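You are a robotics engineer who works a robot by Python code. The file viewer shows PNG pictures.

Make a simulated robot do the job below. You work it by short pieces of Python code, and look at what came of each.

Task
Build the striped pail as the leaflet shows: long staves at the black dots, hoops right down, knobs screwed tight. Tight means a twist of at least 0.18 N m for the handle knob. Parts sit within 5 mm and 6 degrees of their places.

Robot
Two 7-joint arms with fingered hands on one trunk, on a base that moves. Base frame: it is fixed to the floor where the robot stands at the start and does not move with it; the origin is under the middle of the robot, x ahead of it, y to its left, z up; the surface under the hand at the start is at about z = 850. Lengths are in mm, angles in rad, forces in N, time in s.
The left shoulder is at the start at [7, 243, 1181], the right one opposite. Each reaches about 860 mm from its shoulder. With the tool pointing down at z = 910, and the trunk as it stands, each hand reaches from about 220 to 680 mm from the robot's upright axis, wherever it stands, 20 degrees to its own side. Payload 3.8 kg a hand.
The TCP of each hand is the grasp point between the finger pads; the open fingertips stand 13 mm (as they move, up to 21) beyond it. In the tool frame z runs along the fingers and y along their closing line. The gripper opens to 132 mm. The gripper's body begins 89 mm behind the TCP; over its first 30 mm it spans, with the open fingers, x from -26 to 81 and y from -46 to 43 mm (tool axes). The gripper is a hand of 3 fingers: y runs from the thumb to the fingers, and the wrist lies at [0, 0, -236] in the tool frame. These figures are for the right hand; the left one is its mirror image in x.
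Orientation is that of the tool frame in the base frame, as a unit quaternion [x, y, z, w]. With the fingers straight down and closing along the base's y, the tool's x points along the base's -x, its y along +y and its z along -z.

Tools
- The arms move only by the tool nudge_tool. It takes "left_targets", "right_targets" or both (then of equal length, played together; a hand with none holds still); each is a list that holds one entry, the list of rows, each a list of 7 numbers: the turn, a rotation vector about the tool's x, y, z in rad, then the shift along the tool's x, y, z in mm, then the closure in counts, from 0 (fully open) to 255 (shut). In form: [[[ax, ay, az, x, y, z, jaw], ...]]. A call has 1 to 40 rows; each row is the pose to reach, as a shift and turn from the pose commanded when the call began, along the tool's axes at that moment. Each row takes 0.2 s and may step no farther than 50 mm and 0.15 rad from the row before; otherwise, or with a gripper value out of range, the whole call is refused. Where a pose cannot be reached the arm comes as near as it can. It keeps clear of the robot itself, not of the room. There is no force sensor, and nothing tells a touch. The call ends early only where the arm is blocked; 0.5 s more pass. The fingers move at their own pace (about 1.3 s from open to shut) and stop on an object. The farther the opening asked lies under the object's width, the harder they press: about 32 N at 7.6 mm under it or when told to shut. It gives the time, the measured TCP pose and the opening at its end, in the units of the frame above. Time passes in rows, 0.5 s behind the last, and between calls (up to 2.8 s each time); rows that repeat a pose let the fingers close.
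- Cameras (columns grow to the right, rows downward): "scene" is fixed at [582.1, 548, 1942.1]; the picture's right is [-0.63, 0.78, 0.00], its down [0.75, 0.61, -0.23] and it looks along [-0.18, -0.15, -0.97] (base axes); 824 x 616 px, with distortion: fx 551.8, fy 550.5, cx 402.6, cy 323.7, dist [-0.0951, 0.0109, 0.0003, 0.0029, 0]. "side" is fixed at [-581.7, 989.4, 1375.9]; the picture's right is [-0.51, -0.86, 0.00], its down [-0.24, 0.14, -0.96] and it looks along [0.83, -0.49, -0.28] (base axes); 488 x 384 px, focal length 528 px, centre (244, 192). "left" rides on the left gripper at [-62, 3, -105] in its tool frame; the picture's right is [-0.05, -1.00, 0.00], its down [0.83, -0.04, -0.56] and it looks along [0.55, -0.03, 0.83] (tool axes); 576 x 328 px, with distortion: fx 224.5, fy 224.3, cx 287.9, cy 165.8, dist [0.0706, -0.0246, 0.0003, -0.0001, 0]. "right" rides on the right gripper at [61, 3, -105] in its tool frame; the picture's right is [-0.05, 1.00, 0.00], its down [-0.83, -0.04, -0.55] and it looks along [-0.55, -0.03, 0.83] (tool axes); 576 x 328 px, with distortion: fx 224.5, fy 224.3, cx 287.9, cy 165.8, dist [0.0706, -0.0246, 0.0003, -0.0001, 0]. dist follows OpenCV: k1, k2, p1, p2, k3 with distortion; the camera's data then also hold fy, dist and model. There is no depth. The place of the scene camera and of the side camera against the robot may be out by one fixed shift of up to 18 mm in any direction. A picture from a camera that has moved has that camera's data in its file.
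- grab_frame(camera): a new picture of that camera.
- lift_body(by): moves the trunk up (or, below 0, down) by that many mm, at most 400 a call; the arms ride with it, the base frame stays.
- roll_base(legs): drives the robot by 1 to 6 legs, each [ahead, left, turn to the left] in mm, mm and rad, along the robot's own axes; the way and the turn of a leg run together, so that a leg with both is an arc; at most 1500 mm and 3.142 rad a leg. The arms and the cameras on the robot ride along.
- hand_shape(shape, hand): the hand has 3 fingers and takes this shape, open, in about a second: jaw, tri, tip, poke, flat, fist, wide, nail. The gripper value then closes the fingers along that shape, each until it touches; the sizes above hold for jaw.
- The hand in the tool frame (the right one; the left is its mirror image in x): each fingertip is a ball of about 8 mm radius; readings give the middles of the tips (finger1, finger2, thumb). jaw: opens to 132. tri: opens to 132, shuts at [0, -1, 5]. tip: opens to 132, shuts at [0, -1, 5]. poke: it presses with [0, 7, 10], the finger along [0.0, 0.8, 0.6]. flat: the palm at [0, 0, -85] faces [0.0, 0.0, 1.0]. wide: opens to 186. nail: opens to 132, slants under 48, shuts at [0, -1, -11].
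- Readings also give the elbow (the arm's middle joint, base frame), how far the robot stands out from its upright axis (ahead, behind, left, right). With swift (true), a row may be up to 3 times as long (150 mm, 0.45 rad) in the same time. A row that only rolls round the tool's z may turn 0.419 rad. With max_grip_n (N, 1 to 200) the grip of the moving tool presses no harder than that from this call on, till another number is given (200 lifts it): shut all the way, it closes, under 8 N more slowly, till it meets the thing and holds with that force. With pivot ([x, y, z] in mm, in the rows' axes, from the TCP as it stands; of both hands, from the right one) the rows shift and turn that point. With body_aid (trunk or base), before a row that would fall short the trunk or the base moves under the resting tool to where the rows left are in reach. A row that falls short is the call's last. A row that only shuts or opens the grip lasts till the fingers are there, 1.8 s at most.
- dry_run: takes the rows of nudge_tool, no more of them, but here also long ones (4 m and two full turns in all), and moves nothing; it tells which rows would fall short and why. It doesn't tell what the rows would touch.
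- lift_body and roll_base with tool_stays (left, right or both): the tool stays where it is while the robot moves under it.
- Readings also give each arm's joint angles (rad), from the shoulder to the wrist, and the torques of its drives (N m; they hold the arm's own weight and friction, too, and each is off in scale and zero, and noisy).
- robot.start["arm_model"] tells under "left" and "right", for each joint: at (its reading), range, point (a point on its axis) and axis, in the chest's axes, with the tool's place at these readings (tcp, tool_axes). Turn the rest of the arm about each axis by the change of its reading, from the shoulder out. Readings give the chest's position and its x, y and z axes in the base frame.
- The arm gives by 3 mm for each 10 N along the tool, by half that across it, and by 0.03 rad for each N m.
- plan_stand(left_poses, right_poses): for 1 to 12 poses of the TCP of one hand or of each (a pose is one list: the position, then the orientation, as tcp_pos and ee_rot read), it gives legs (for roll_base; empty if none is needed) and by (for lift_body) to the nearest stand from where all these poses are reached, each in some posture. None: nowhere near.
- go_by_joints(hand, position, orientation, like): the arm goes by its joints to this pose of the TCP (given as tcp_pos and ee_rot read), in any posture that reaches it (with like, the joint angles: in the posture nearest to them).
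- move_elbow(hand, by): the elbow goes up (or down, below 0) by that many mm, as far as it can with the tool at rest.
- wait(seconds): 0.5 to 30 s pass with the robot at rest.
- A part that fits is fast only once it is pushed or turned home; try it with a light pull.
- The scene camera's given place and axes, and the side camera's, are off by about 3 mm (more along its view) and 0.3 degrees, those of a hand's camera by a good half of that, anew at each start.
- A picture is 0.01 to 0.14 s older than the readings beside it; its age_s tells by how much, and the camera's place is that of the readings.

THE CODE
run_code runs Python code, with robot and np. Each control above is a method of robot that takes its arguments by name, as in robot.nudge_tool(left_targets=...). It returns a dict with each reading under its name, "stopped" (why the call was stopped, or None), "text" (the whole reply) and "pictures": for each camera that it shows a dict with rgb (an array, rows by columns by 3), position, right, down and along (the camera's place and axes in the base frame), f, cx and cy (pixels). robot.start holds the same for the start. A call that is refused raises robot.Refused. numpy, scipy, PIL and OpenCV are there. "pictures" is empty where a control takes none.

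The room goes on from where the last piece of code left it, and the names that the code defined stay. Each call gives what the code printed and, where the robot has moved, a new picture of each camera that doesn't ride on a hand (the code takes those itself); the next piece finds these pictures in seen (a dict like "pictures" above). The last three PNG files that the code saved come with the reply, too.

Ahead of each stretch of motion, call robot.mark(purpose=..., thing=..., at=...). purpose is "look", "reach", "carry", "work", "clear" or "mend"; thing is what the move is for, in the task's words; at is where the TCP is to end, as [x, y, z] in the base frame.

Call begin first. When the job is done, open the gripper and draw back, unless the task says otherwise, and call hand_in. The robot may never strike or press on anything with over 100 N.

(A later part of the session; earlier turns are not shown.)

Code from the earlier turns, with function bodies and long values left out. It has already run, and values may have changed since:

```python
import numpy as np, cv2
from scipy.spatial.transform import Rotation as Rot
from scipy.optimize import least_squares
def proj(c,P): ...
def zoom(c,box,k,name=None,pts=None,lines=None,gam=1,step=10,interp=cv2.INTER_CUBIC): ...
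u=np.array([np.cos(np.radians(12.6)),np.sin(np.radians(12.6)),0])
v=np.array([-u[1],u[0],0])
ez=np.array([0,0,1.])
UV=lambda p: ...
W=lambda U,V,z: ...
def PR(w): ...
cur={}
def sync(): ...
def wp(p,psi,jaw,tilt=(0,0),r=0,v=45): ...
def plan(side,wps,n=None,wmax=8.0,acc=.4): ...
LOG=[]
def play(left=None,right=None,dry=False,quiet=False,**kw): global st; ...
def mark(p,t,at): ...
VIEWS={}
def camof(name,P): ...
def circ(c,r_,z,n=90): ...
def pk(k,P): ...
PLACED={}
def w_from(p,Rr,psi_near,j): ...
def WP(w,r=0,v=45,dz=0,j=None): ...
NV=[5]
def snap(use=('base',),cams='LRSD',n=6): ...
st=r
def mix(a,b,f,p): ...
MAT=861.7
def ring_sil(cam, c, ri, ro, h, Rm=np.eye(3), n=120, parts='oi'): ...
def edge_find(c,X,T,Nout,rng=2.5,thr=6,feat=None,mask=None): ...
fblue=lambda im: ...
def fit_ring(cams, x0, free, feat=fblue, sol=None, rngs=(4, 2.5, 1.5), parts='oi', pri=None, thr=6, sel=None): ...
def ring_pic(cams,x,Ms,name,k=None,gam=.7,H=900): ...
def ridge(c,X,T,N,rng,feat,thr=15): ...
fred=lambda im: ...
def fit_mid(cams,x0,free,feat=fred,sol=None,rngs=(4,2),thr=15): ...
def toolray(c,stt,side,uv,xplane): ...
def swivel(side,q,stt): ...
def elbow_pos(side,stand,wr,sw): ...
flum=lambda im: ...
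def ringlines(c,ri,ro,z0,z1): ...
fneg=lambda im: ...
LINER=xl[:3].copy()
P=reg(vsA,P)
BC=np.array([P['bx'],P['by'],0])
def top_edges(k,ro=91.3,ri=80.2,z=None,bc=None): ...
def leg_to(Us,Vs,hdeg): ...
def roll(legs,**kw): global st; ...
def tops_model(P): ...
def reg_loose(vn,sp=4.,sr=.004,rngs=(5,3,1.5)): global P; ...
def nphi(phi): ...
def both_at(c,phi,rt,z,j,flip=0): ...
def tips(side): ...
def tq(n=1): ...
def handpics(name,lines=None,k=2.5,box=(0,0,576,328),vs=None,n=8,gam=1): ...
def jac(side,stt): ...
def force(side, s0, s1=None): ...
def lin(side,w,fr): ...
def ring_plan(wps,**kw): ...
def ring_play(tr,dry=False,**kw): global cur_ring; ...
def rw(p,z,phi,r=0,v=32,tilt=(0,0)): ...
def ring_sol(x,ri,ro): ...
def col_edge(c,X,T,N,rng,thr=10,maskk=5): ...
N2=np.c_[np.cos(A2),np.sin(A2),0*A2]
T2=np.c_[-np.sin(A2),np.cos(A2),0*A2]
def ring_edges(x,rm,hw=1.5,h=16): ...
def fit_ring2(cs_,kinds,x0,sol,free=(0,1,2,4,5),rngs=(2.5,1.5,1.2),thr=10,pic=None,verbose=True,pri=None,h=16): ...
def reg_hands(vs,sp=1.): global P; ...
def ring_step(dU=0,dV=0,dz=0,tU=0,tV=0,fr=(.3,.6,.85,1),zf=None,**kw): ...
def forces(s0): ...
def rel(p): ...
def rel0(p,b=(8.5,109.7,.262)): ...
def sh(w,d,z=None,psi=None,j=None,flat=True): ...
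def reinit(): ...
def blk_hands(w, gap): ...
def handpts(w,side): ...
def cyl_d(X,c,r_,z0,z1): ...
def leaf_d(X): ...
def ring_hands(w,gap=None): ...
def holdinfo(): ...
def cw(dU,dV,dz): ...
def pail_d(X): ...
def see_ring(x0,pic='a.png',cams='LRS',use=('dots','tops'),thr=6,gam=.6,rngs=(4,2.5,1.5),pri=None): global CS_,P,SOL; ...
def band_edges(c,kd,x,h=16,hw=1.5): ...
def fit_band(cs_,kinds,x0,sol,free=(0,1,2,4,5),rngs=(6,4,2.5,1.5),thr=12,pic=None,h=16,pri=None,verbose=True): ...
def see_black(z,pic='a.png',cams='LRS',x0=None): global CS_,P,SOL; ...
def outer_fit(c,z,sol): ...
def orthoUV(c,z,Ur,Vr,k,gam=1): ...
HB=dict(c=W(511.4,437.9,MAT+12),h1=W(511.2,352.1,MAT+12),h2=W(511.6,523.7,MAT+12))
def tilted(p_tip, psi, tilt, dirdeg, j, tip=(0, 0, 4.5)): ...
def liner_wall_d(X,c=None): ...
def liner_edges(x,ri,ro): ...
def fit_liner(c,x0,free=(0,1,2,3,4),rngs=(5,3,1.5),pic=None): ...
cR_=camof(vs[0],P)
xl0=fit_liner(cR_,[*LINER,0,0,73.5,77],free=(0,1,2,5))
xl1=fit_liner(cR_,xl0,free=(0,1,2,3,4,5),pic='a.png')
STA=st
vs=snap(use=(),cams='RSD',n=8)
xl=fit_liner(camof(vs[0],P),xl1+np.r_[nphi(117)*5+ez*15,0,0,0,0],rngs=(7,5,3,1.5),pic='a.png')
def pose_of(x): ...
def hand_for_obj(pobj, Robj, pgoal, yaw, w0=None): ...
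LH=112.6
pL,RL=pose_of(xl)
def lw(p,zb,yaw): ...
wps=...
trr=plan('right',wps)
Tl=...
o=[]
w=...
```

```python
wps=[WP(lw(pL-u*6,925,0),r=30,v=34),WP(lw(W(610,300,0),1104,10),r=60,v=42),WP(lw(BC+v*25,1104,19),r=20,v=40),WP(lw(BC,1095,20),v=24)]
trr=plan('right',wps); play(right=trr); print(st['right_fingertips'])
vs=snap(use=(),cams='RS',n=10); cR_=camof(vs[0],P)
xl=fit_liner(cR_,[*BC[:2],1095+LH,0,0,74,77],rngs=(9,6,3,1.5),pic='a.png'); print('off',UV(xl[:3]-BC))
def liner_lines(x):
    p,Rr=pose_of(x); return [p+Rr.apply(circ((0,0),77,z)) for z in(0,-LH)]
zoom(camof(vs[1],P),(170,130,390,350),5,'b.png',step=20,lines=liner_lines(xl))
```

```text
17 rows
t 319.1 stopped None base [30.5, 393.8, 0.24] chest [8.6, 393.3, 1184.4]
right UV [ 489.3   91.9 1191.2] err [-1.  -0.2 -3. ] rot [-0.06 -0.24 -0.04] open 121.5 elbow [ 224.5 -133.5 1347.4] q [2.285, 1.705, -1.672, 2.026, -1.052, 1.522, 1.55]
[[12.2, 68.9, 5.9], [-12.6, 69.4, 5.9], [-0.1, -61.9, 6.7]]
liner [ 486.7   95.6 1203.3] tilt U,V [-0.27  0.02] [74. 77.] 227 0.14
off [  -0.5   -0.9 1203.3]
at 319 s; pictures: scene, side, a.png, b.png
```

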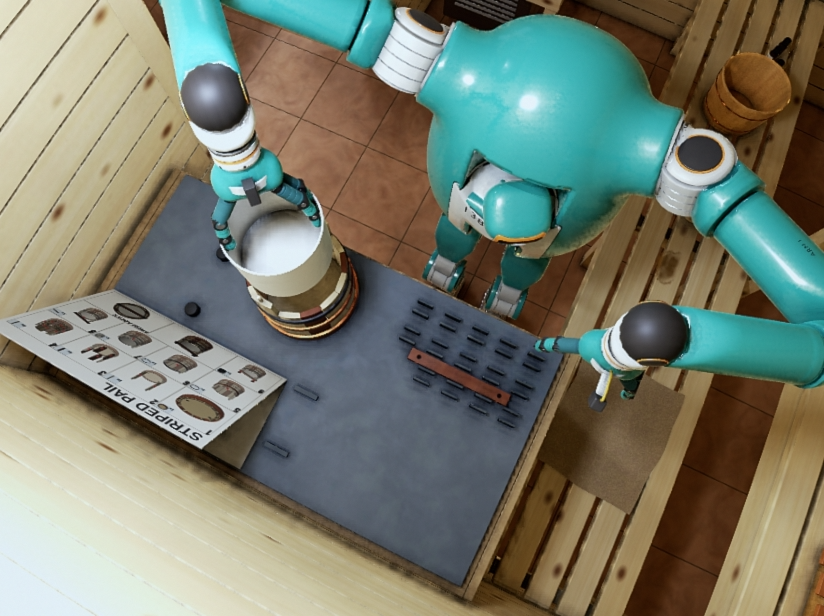

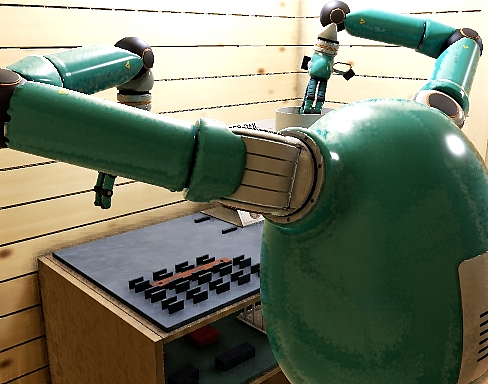

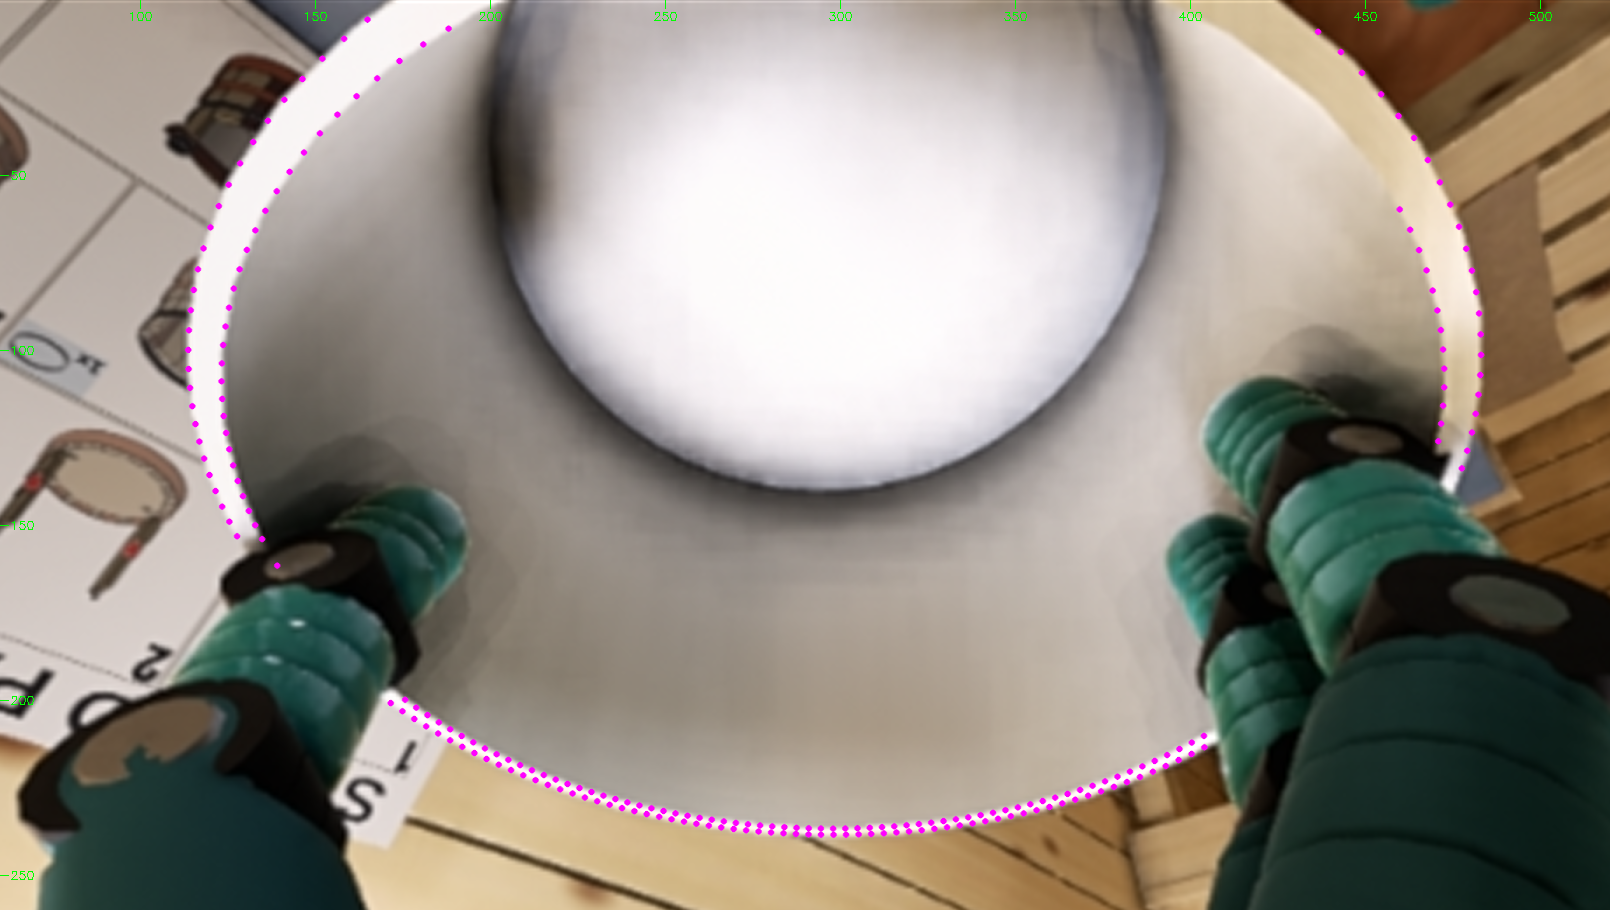

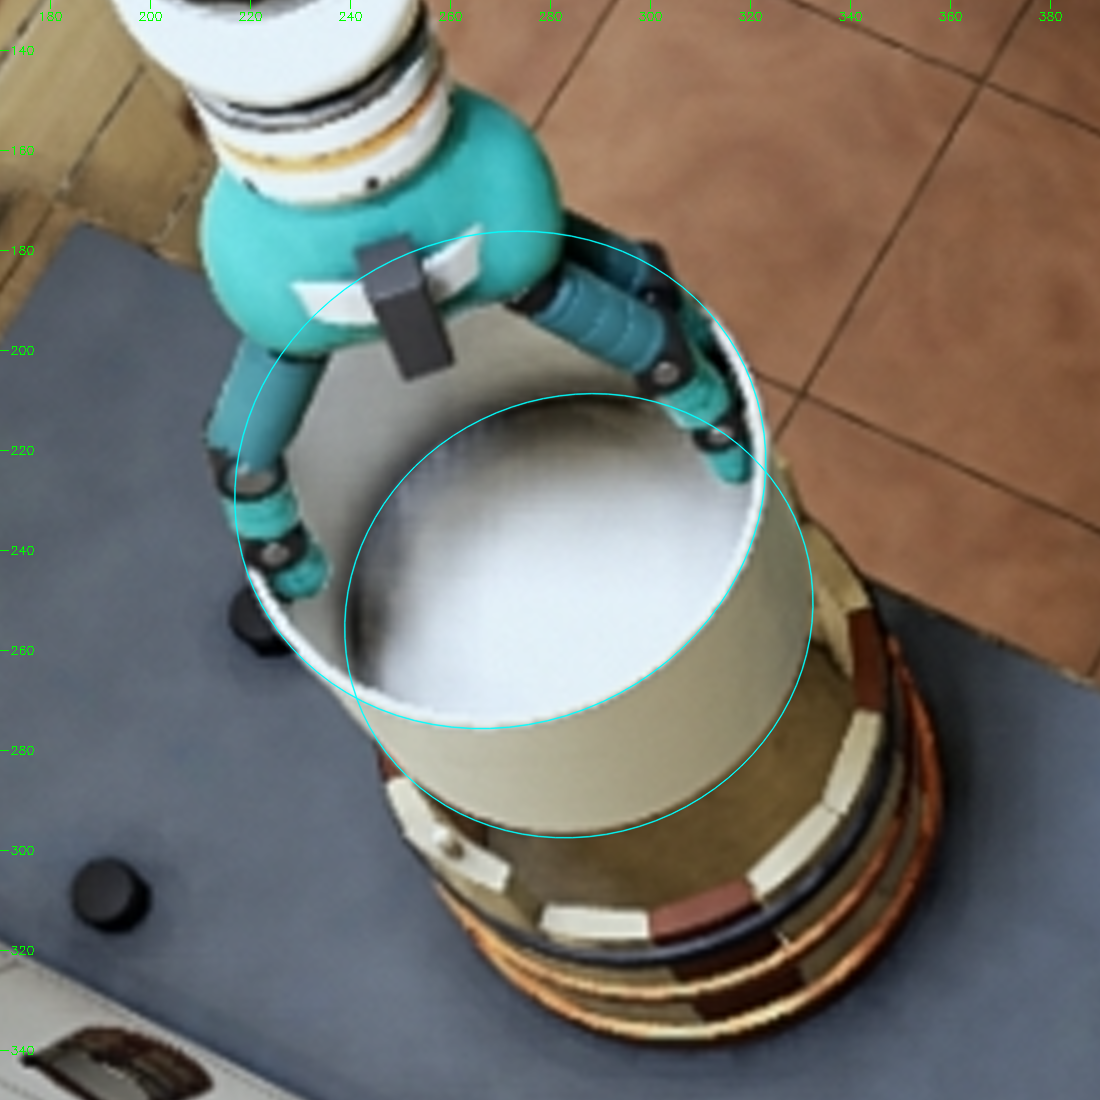

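```python
def hand_step(side,d,fr,zf=None,rot=None,piv=None,**kw):
    a=cur[side].copy(); b=a.copy()
    if rot is not None:
        Rd=Rot.from_rotvec(np.radians(rot)); piv=a[:3] if piv is None else piv; b=w_from(piv+Rd.apply(a[:3]-piv),Rd*PR(a),a[3],a[6])
    dz=d[2]; b[:2]+=d[:2]; tr=np.array([a+(b-a)*f for f in fr]); tr[:,2]+=dz*np.array(fr if zf is None else zf)
    return play(**{side:tr},**kw)
def see_liner(zb,pic='b.png'):
    vs=snap(use=(),cams='RS',n=8); x=fit_liner(camof(vs[0],P),[*BC[:2],zb+LH,0,0,74,77],rngs=(8,5,3,1.5)); p,Rr=pose_of(x); b=p+Rr.apply([0,0,-LH]); print('top off',UV(p-BC),'bottom off',UV(b-BC),'F',UV(force('right',STA)))
    zoom(camof(vs[1],P),(200,160,380,350),6,pic,step=20,lines=liner_lines(x)); return x,b
STA=st
hand_step('right',.6*u+1.3*v+ez*-40,(.5,1,1,1,1),(.12,.4,.68,.9,1),quiet=True)
xl,b=see_liner(1051)
if b[2]<1054 and force('right',STA)[2]>-4:
    d=BC-b; hand_step('right',np.r_[d[:2]*.7,1016-b[2]],(.5,1,1,1),(.2,.55,.88,1),quiet=True); xl,b=see_liner(1016)
```

```text
liner [ 490.3   95.5 1163.5] tilt U,V [4.91 3.37] [74. 77.] 165 0.2
top off [   3.1   -1.  1163.5] bottom off [  -3.5    8.6 1051.5] F [-0.4 -0.2 -0.1]
liner [ 490.9   94.1 1126.5] tilt U,V [3.63 2.12] [74. 77.] 234 0.05
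top off [   3.7   -2.4 1126.5] bottom off [  -0.5    4.7 1014.2] F [-0.9 -0.4  1. ]
at 323 s; pictures: scene, side, b.png
```

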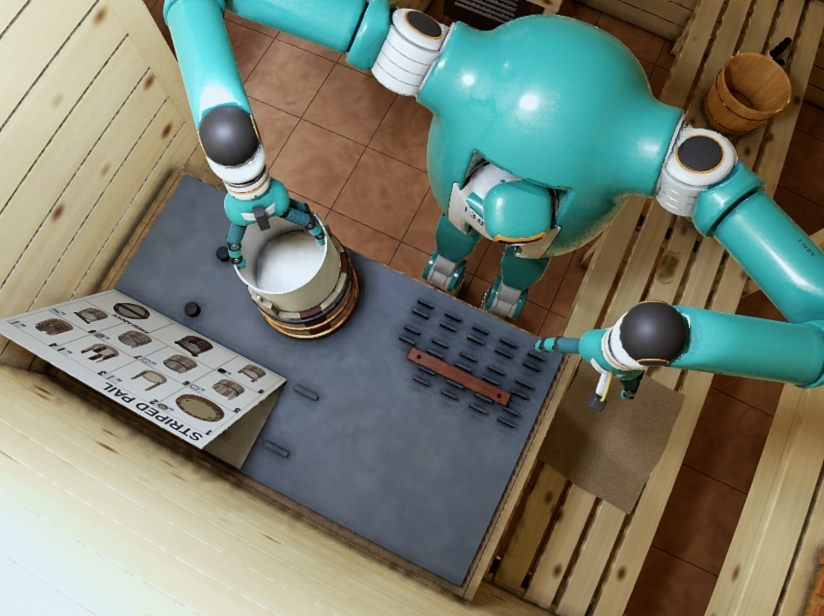

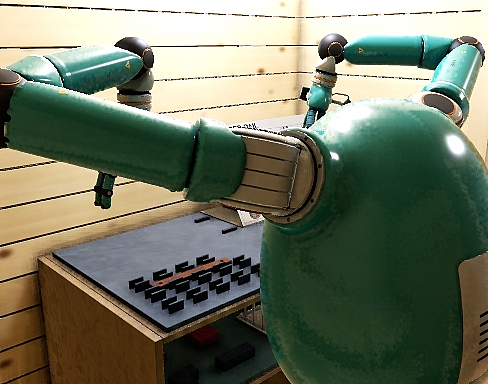

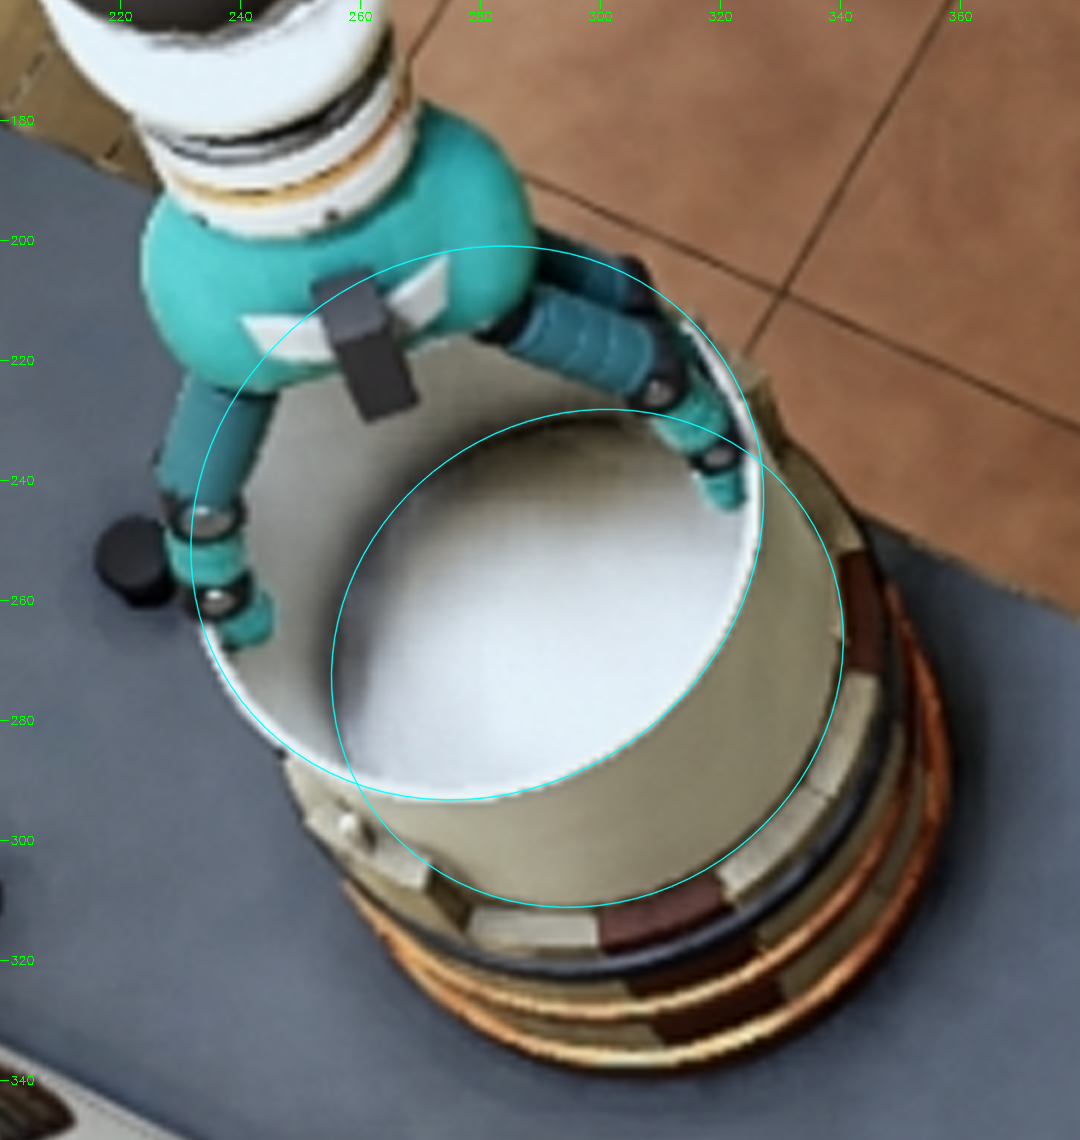

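```python
for t_,c_,r_ in LOG[-4:]: print(t_,r_['right_fingertips'],UV(np.array(r_['right_tcp_pos'])),UV(c_['right'][:3]),r_['right_joint angles'])
def in_hand(x):
    p,Rr=pose_of(x); T_=Rr.inv().apply(tips('right')-p); print('tips in the liner: r',np.linalg.norm(T_[:,:2],axis=1).round(1),'depth',(-T_[:,2]).round(1))
in_hand(xl)
c=camof('R%d'%NV[0],P); fit_liner(c,xl,pic='a.png')
c=camof('R%d'%(NV[0]-1),P); zoom(c,(60,0,520,260),3.5,'c.png',step=50)
```

```text
315.1 [[11.5, 69.7, 5.9], [-12.6, 69.4, 5.9], [-0.4, -61.5, 6.4]] [719.4 436.3 974.9] [718.9 436.  974.7] [1.925, 0.323, -1.799, 0.887, -1.159, 1.1, 2.0]
319.1 [[12.2, 68.9, 5.9], [-12.6, 69.4, 5.9], [-0.1, -61.9, 6.7]] [ 489.3   91.9 1191.2] [ 490.3   91.8 1194.2] [2.285, 1.705, -1.672, 2.026, -1.052, 1.522, 1.55]
321.5 [[11.9, 70.8, 6.3], [-11.5, 71.9, 4.7], [1.0, -60.6, 8.3]] [ 491.9   94.6 1154.3] [ 490.9   93.1 1154.2] [2.211, 1.719, -1.693, 2.096, -1.11, 1.428, 1.566]
322.8 [[12.7, 70.9, 6.8], [-11.5, 71.9, 4.7], [0.6, -60.9, 7.0]] [ 492.9   88.3 1118.9] [ 493.4   87.1 1118.7] [2.138, 1.744, -1.719, 2.147, -1.171, 1.346, 1.557]
tips in the liner: r [64.9 65.9 67.3] depth [24.5 17.3  7.2]
liner [ 490.9   94.1 1126.5] tilt U,V [3.63 2.12] [74. 77.] 234 0.06
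at 323 s; pictures: a.png, c.png
```

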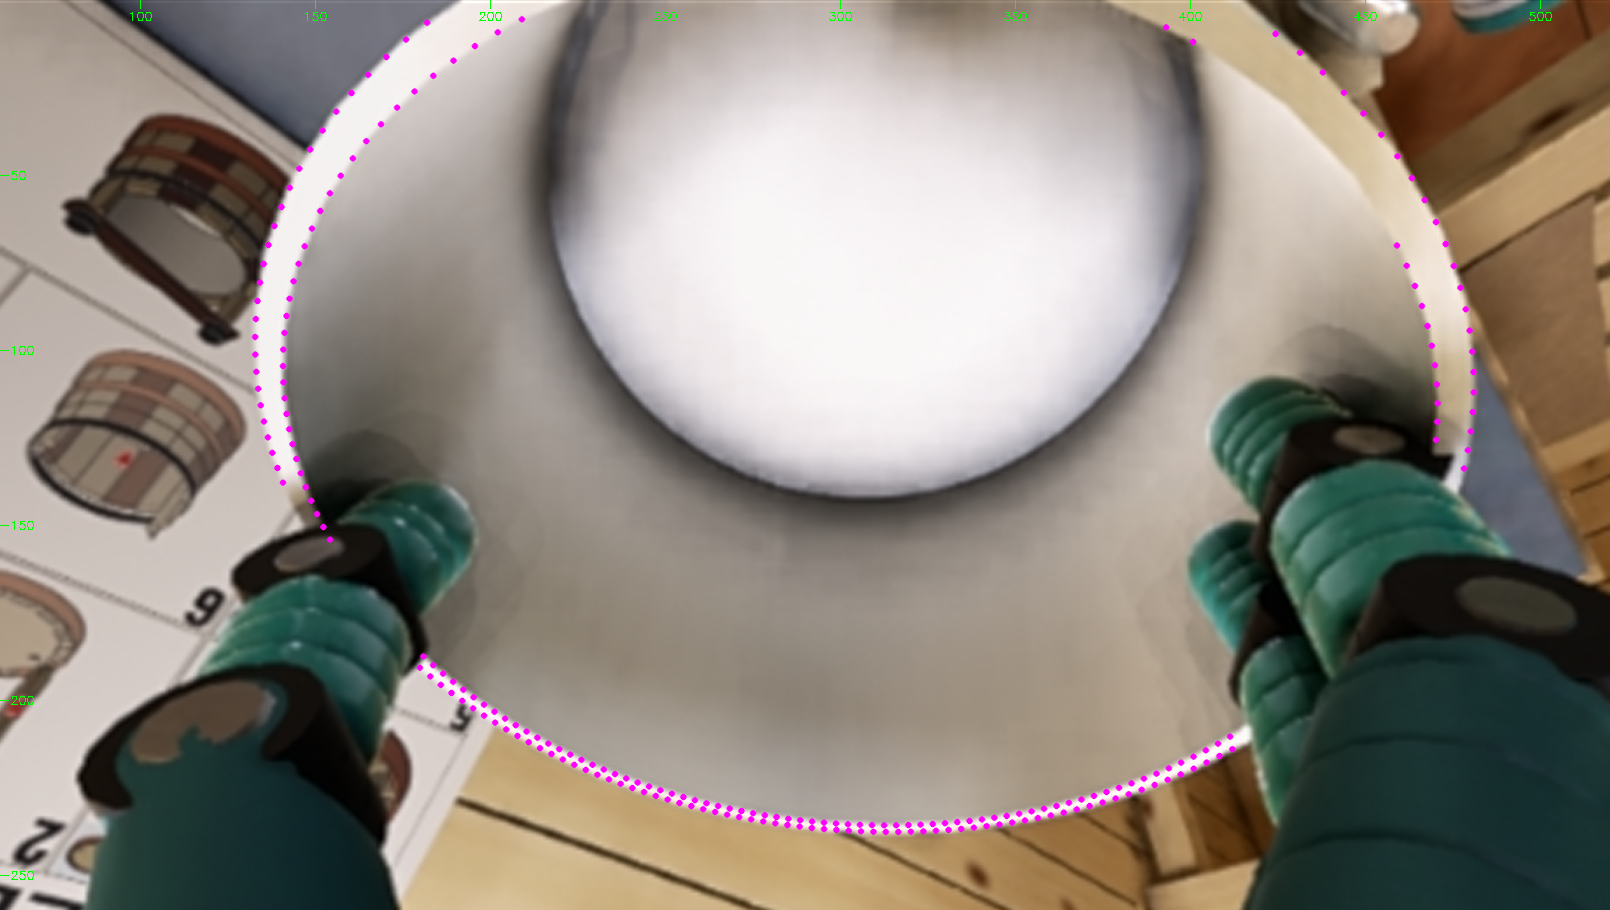

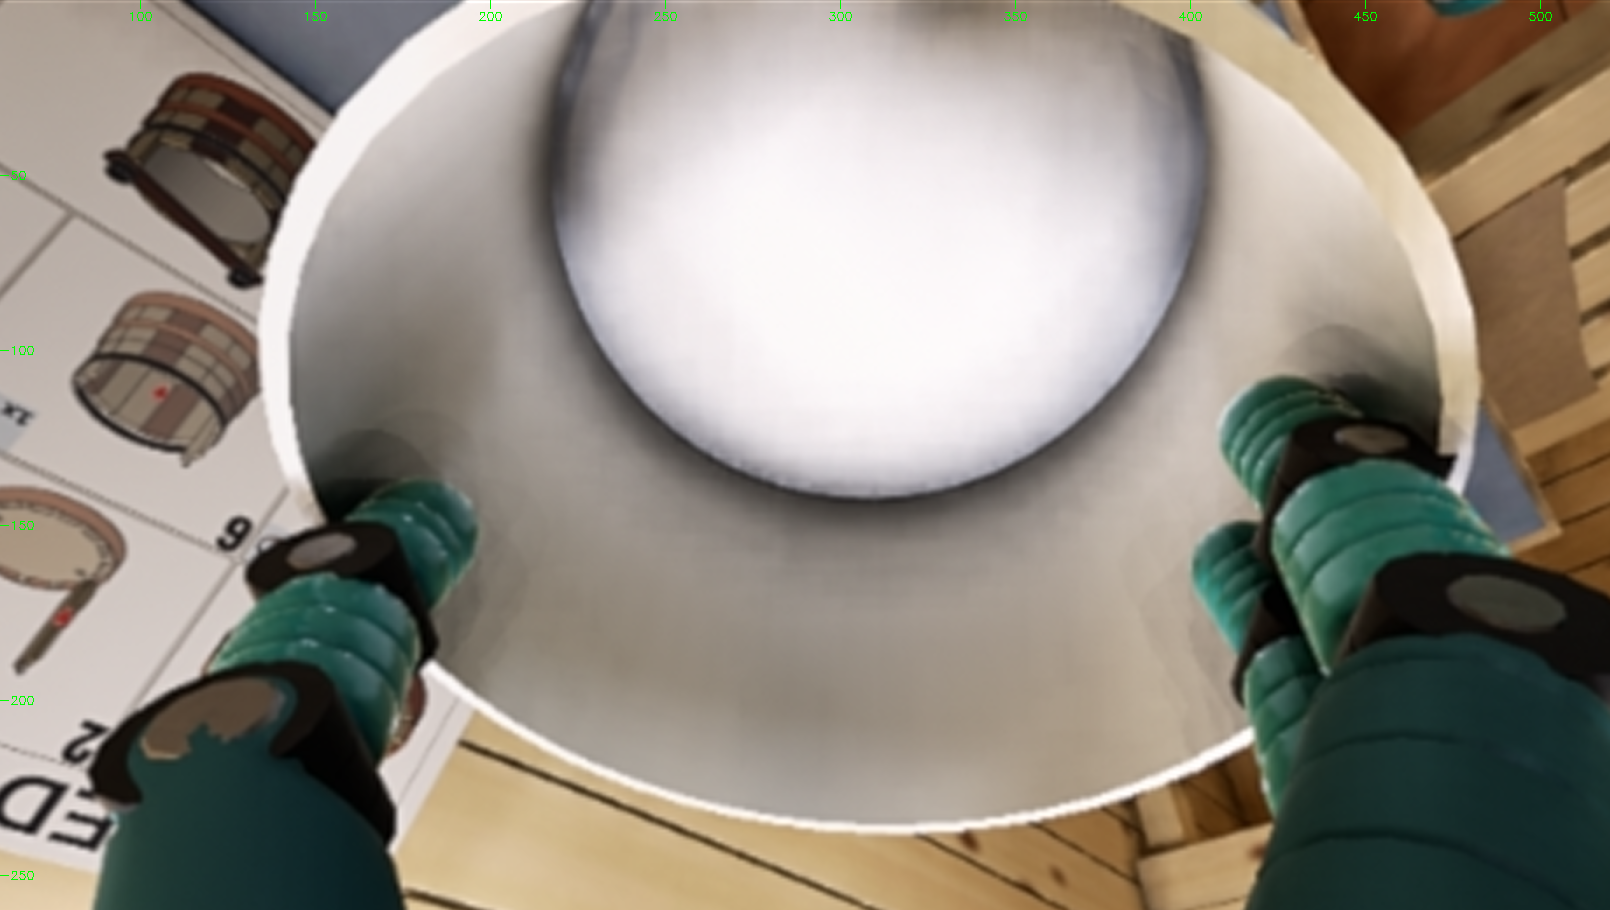

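```python
mark('carry','liner',np.r_[BC[:2],995])
d=BC-b; hand_step('right',np.r_[d[:2]*.9,-15],(.55,1,1,1),(0,.1,.55,1),rot=-np.r_[xl[3:5],0]*.9,piv=b,quiet=True)
xl,b=see_liner(999); in_hand(xl)
if b[2]<1003 and np.hypot(*xl[3:5])<4:
    d=BC-(b+xl[:3])/2; hand_step('right',np.r_[d[:2]*.7,894.2-b[2]],(.4,.8,1,1,1,1,1),(.1,.3,.53,.73,.88,.96,1),rot=-np.r_[xl[3:5],0]*.6,piv=(b+xl[:3])/2)
    xl,b=see_liner(894); in_hand(xl)
```

```text
liner [ 489.    95.1 1111.8] tilt U,V [ 0.54 -0.29] [74. 77.] 234 0.14
top off [   1.7   -1.4 1111.8] bottom off [  2.3  -0.4 999.2] F [-0.4 -0.3  0. ]
tips in the liner: r [64.7 65.6 67.2] depth [23.5 17.3  8.6]
7 rows
t 326.0 stopped None base [30.5, 393.8, 0.24] chest [8.7, 393.3, 1184.4]
right UV [ 490.7   89.8 1000. ] err [1.6 0.5 0.5] rot [ 0.51 -0.44 -0.22] open 124.6 elbow [ 239.2 -142.1 1313.1] q [1.957, 1.695, -1.897, 2.307, -1.525, 1.051, 1.721]
liner [ 489.1   95.7 1007.2] tilt U,V [ 0.23 -0.03] [74. 77.] 224 0.06
top off [   1.9   -0.8 1007.2] bottom off [  1.9  -0.4 894.7] F [-2.4  0.   2.3]
tips in the liner: r [62.9 65.3 67.5] depth [23.  16.8  8.1]
at 326 s; pictures: scene, side, b.png
```

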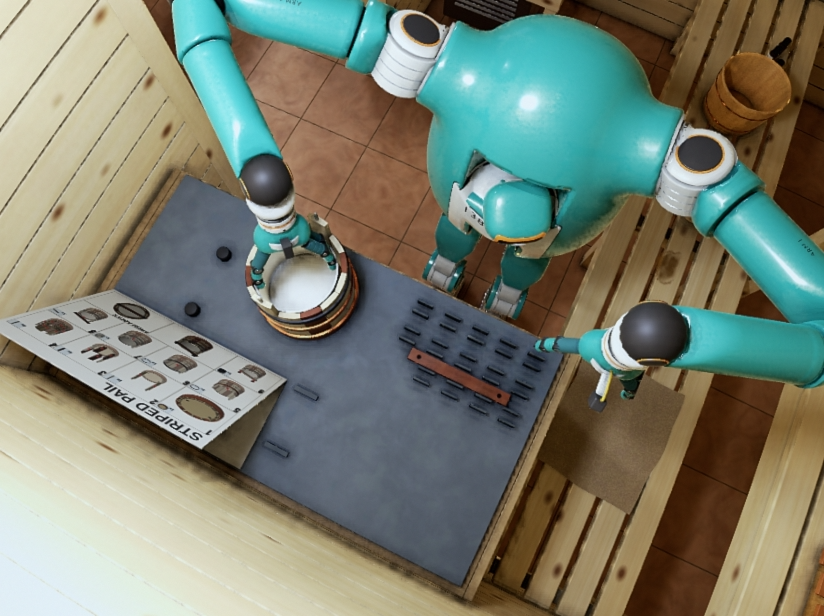

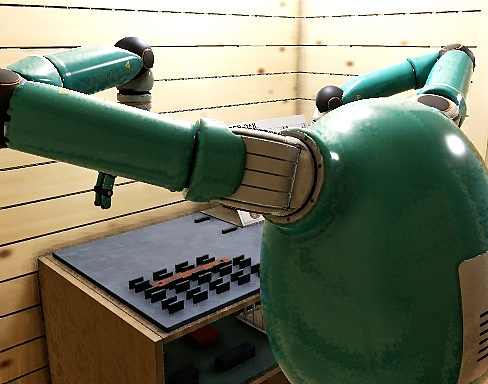

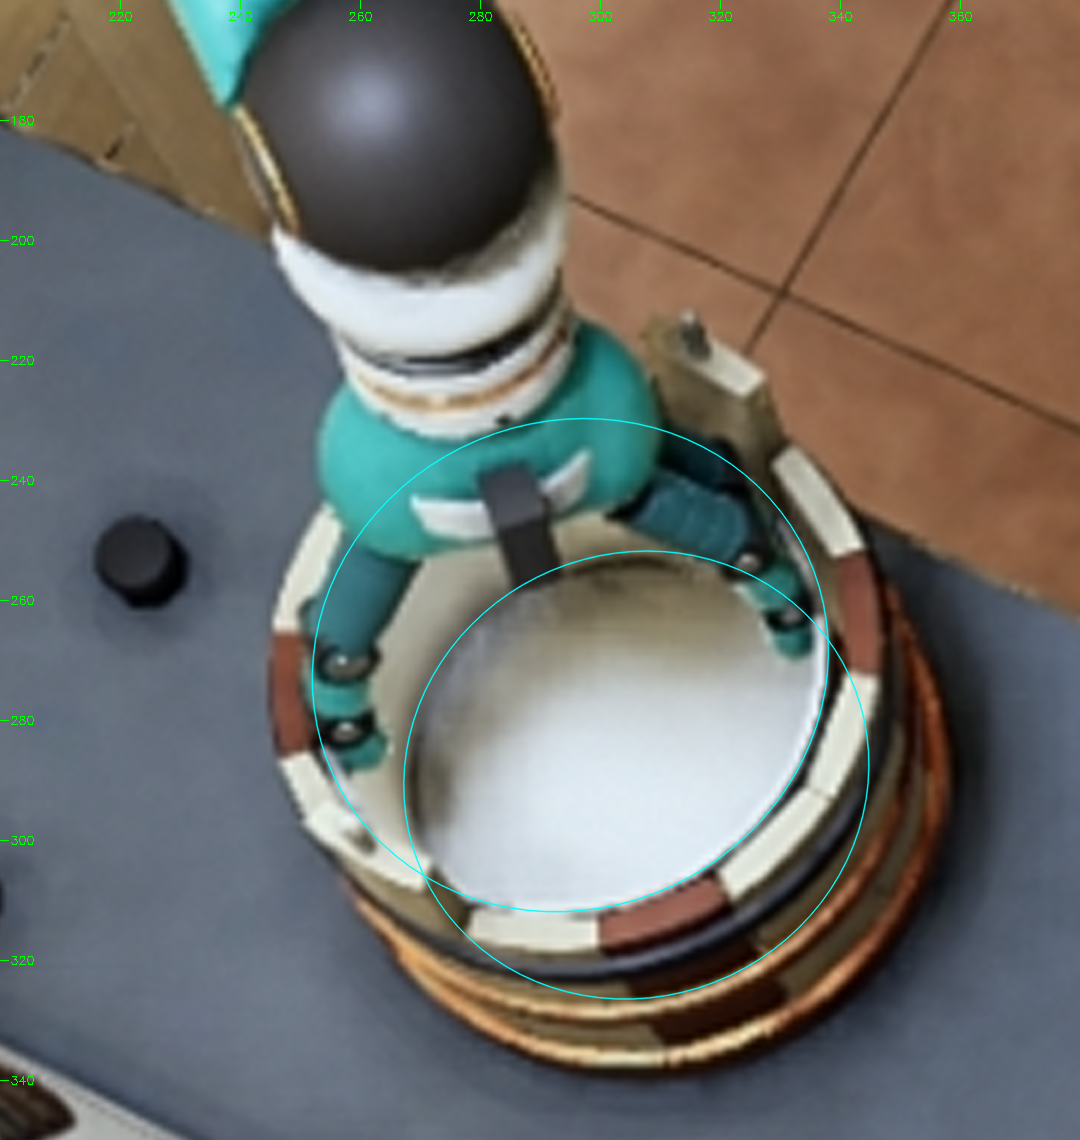

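```python
n_='R%d'%NV[0]; VIEWS[n_]['use']=('tops',); SOL=list(PLACED.values()); reg_hands([n_]); x=fit_liner(camof(n_,P),xl); off=x[:3]-BC; print('off',UV(off))
a=cur['right'].copy(); w=a.copy(); w[:2]-=np.clip(off[:2],-2,2)*.8; w[2]-=2.5
play(right=np.array([mix(a,w,.5,(a[:3]+w[:3])/2),w,WP(w,j=60)['w'],WP(w,j=110)['w']]),quiet=True)
x=fit_liner(camof(snap(use=(),cams='R')[0],P),xl); print(st['right_fingertips'])
a=cur['right'].copy()
PSH=102.6
wr=[WP(a,dz=50,v=30,r=14),WP(mix(a,np.r_[a[:3],PSH,0,0,110],.2,np.r_[a[:2],1130]),r=30),wp(W(511,400,1040),PSH,60)]
wr.insert(2,WP(mix(a,np.r_[a[:3],PSH,0,0,110],.6,W(500,230,1120)),r=50))
trr=plan('right',wr); print(len(trr),play(right=trr,dry=True).split('\n')[0]); o=[]
for w in trr:
    X,R_=handpts(w,'right'); Y,R2=handpts(cur['left'],'left'); wall=np.abs(np.linalg.norm(X[:,:2]-BC[:2],axis=1)-82.5)-8.5
    d=np.hypot(np.maximum(wall,0),np.maximum(X[:,2]-1010.5,0))
    for k in(0,7):
        c_,n_,_=pk(k,P); d=np.minimum(d,cyl_d(X,c_+n_*5.3,4,MAT,1086))
        for t_ in(-14,0,14): d=np.minimum(d,cyl_d(X,c_+n_*5+np.cross(ez,n_)*t_,7.5,MAT,1061))
    o.append([(d-R_).min(),(np.linalg.norm(X[:,None]-Y[None],axis=2)-R_[:,None]-R2[None]).min()])
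print(np.array(o).round().T)
```

```text
R112 [0.3, -0.5, -0.3, 1.3, -1.1, -0.5] 
liner [ 489.4   95.2 1007.1] tilt U,V [ 0.28 -0.11] [74. 77.] 224 0.06
off [   2.2   -1.3 1007.1]
liner [ 487.9   97.2 1007.3] tilt U,V [0.05 0.03] [74. 77.] 228 0.07
[[11.1, 44.4, 5.0], [-11.7, 44.4, 4.9], [0.5, -45.2, 3.7]]
13 every row is in reach
[[  8.   8.  14.  28.  48.  61.  93. 103. 118. 142. 170. 178. 182.]
 [377. 375. 374. 377. 360. 318. 277. 236. 197. 158. 121.  99.  91.]]
at 329 s; pictures: scene, side
```

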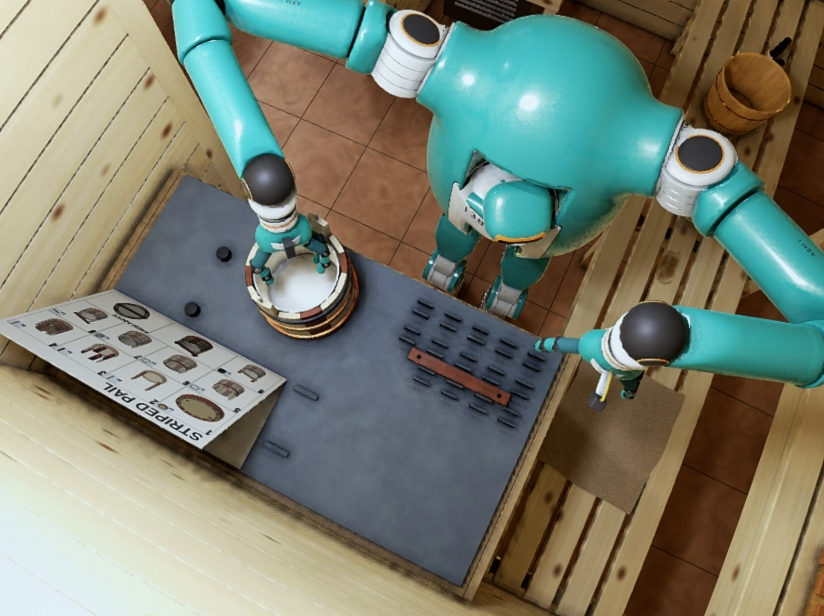

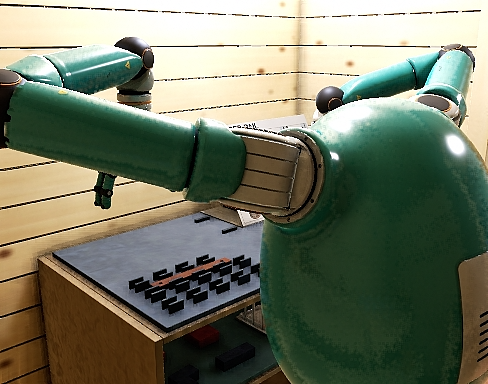

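```python
LINER2=x.copy()
mark('reach','handle',W(511.4,407.7,876)); play(right=trr)
r=robot.hand_shape(shape='tip',hand='right'); st=r; cur['right'][6]=0; print(r['right_fingertips'],r['right_opening'],r['right_shape'],r['clock'])
vs=snap(use=(),cams='RS',n=10)
def bar_lines(c,ax,z=0):
    n=np.cross(ez,ax); return [np.array([c+ax*a+n*b+ez*z for a,b in((-105,-12),(105,-12),(105,12),(-105,12),(-105,-12))])]+[circ(c+ax*s,4,c[2]+z,24) for s in(-85.8,85.8)]
zoom(camof(vs[0],P),(0,0,576,328),3,'a.png',step=50,lines=bar_lines(HB['c'],v))
zoom(camof(vs[1],P),(230,200,480,450),4,'b.png',step=50)
```

```text
13 rows
t 332.3 stopped None base [30.5, 393.8, 0.24] chest [11.1, 392.8, 1184.5]
right UV [ 512.   399.6 1041. ] err [ 1.1 -0.1  1. ] rot [-0.13 -0.34 -0.26] open 99.9 elbow [ 429.9  122.1 1358.3] q [2.122, 0.648, -1.688, 1.716, -1.103, 1.26, 1.389]
[[11.4, 74.3, 5.4], [-12.7, 74.5, 6.1], [0.2, -74.1, 3.3]] 131.4 tip 333.2
at 333 s; pictures: scene, side, a.png, b.png
```

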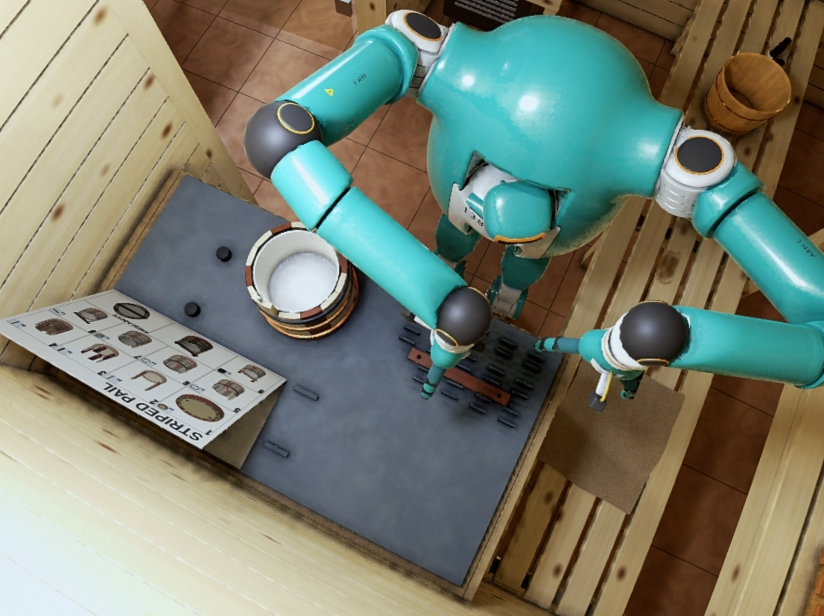

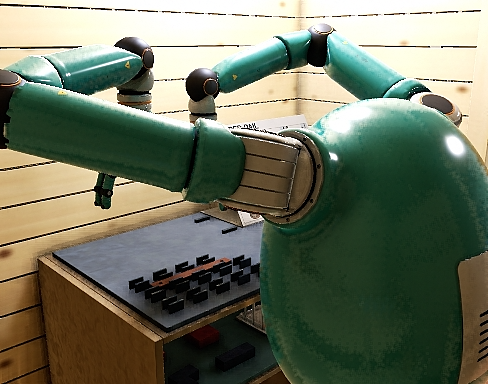

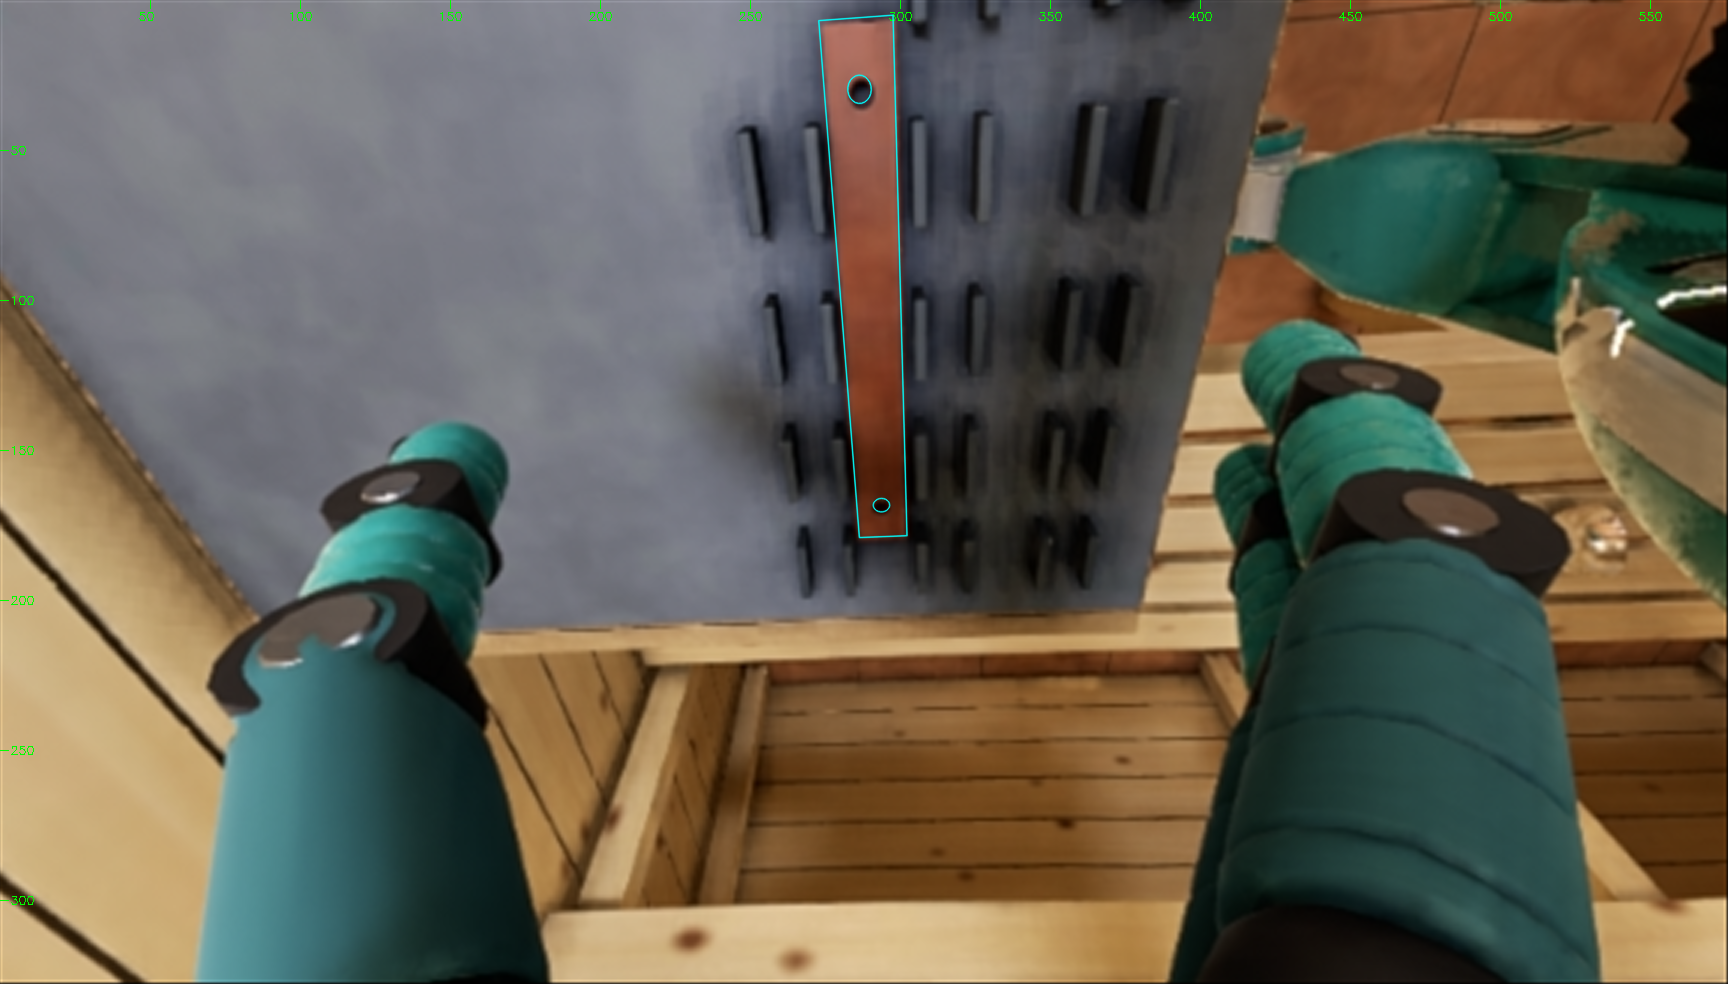

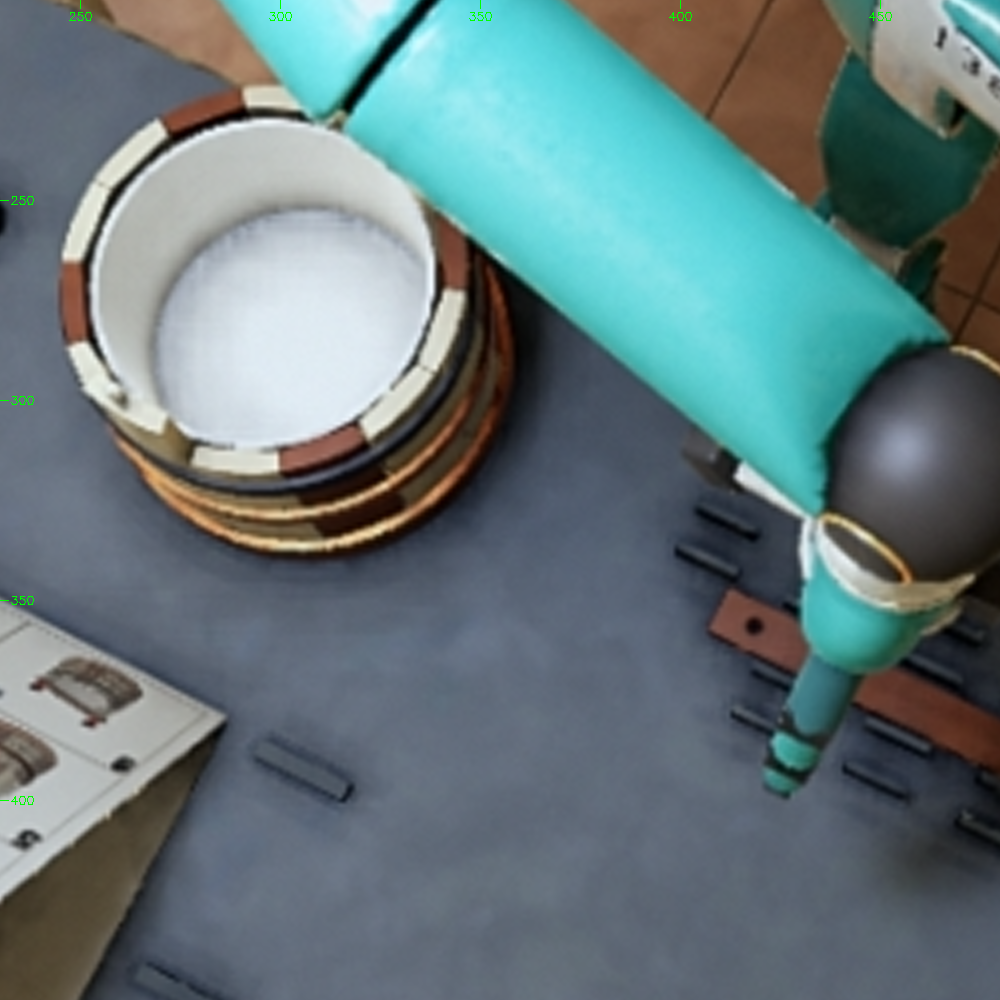

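```python
tr=plan('right',[wp(W(510.6,407.7,925),PSH,178,v=30)]); play(right=tr)
print(st['right_fingertips'],st['right_opening'])
vs=snap(use=(),cams='RS',n=10)
zoom(camof(vs[0],P),(100,0,500,328),3.5,'a.png',step=50,lines=bar_lines(HB['c'],v))
```

```text
7 rows
t 335.1 stopped None base [30.5, 393.8, 0.24] chest [11.2, 392.6, 1184.5]
right UV [511.7 405.5 925.5] err [ 1.5 -1.9  0.5] rot [-0.04 -0.41 -0.26] open 49.8 elbow [ 454.9  144.3 1296.9] q [1.96, 0.527, -1.801, 1.709, -1.292, 1.079, 1.477]
[[11.0, 29.3, 4.4], [-12.2, 31.1, 6.3], [0.3, -37.0, 4.1]] 49.8
at 335 s; pictures: scene, side, a.png
```

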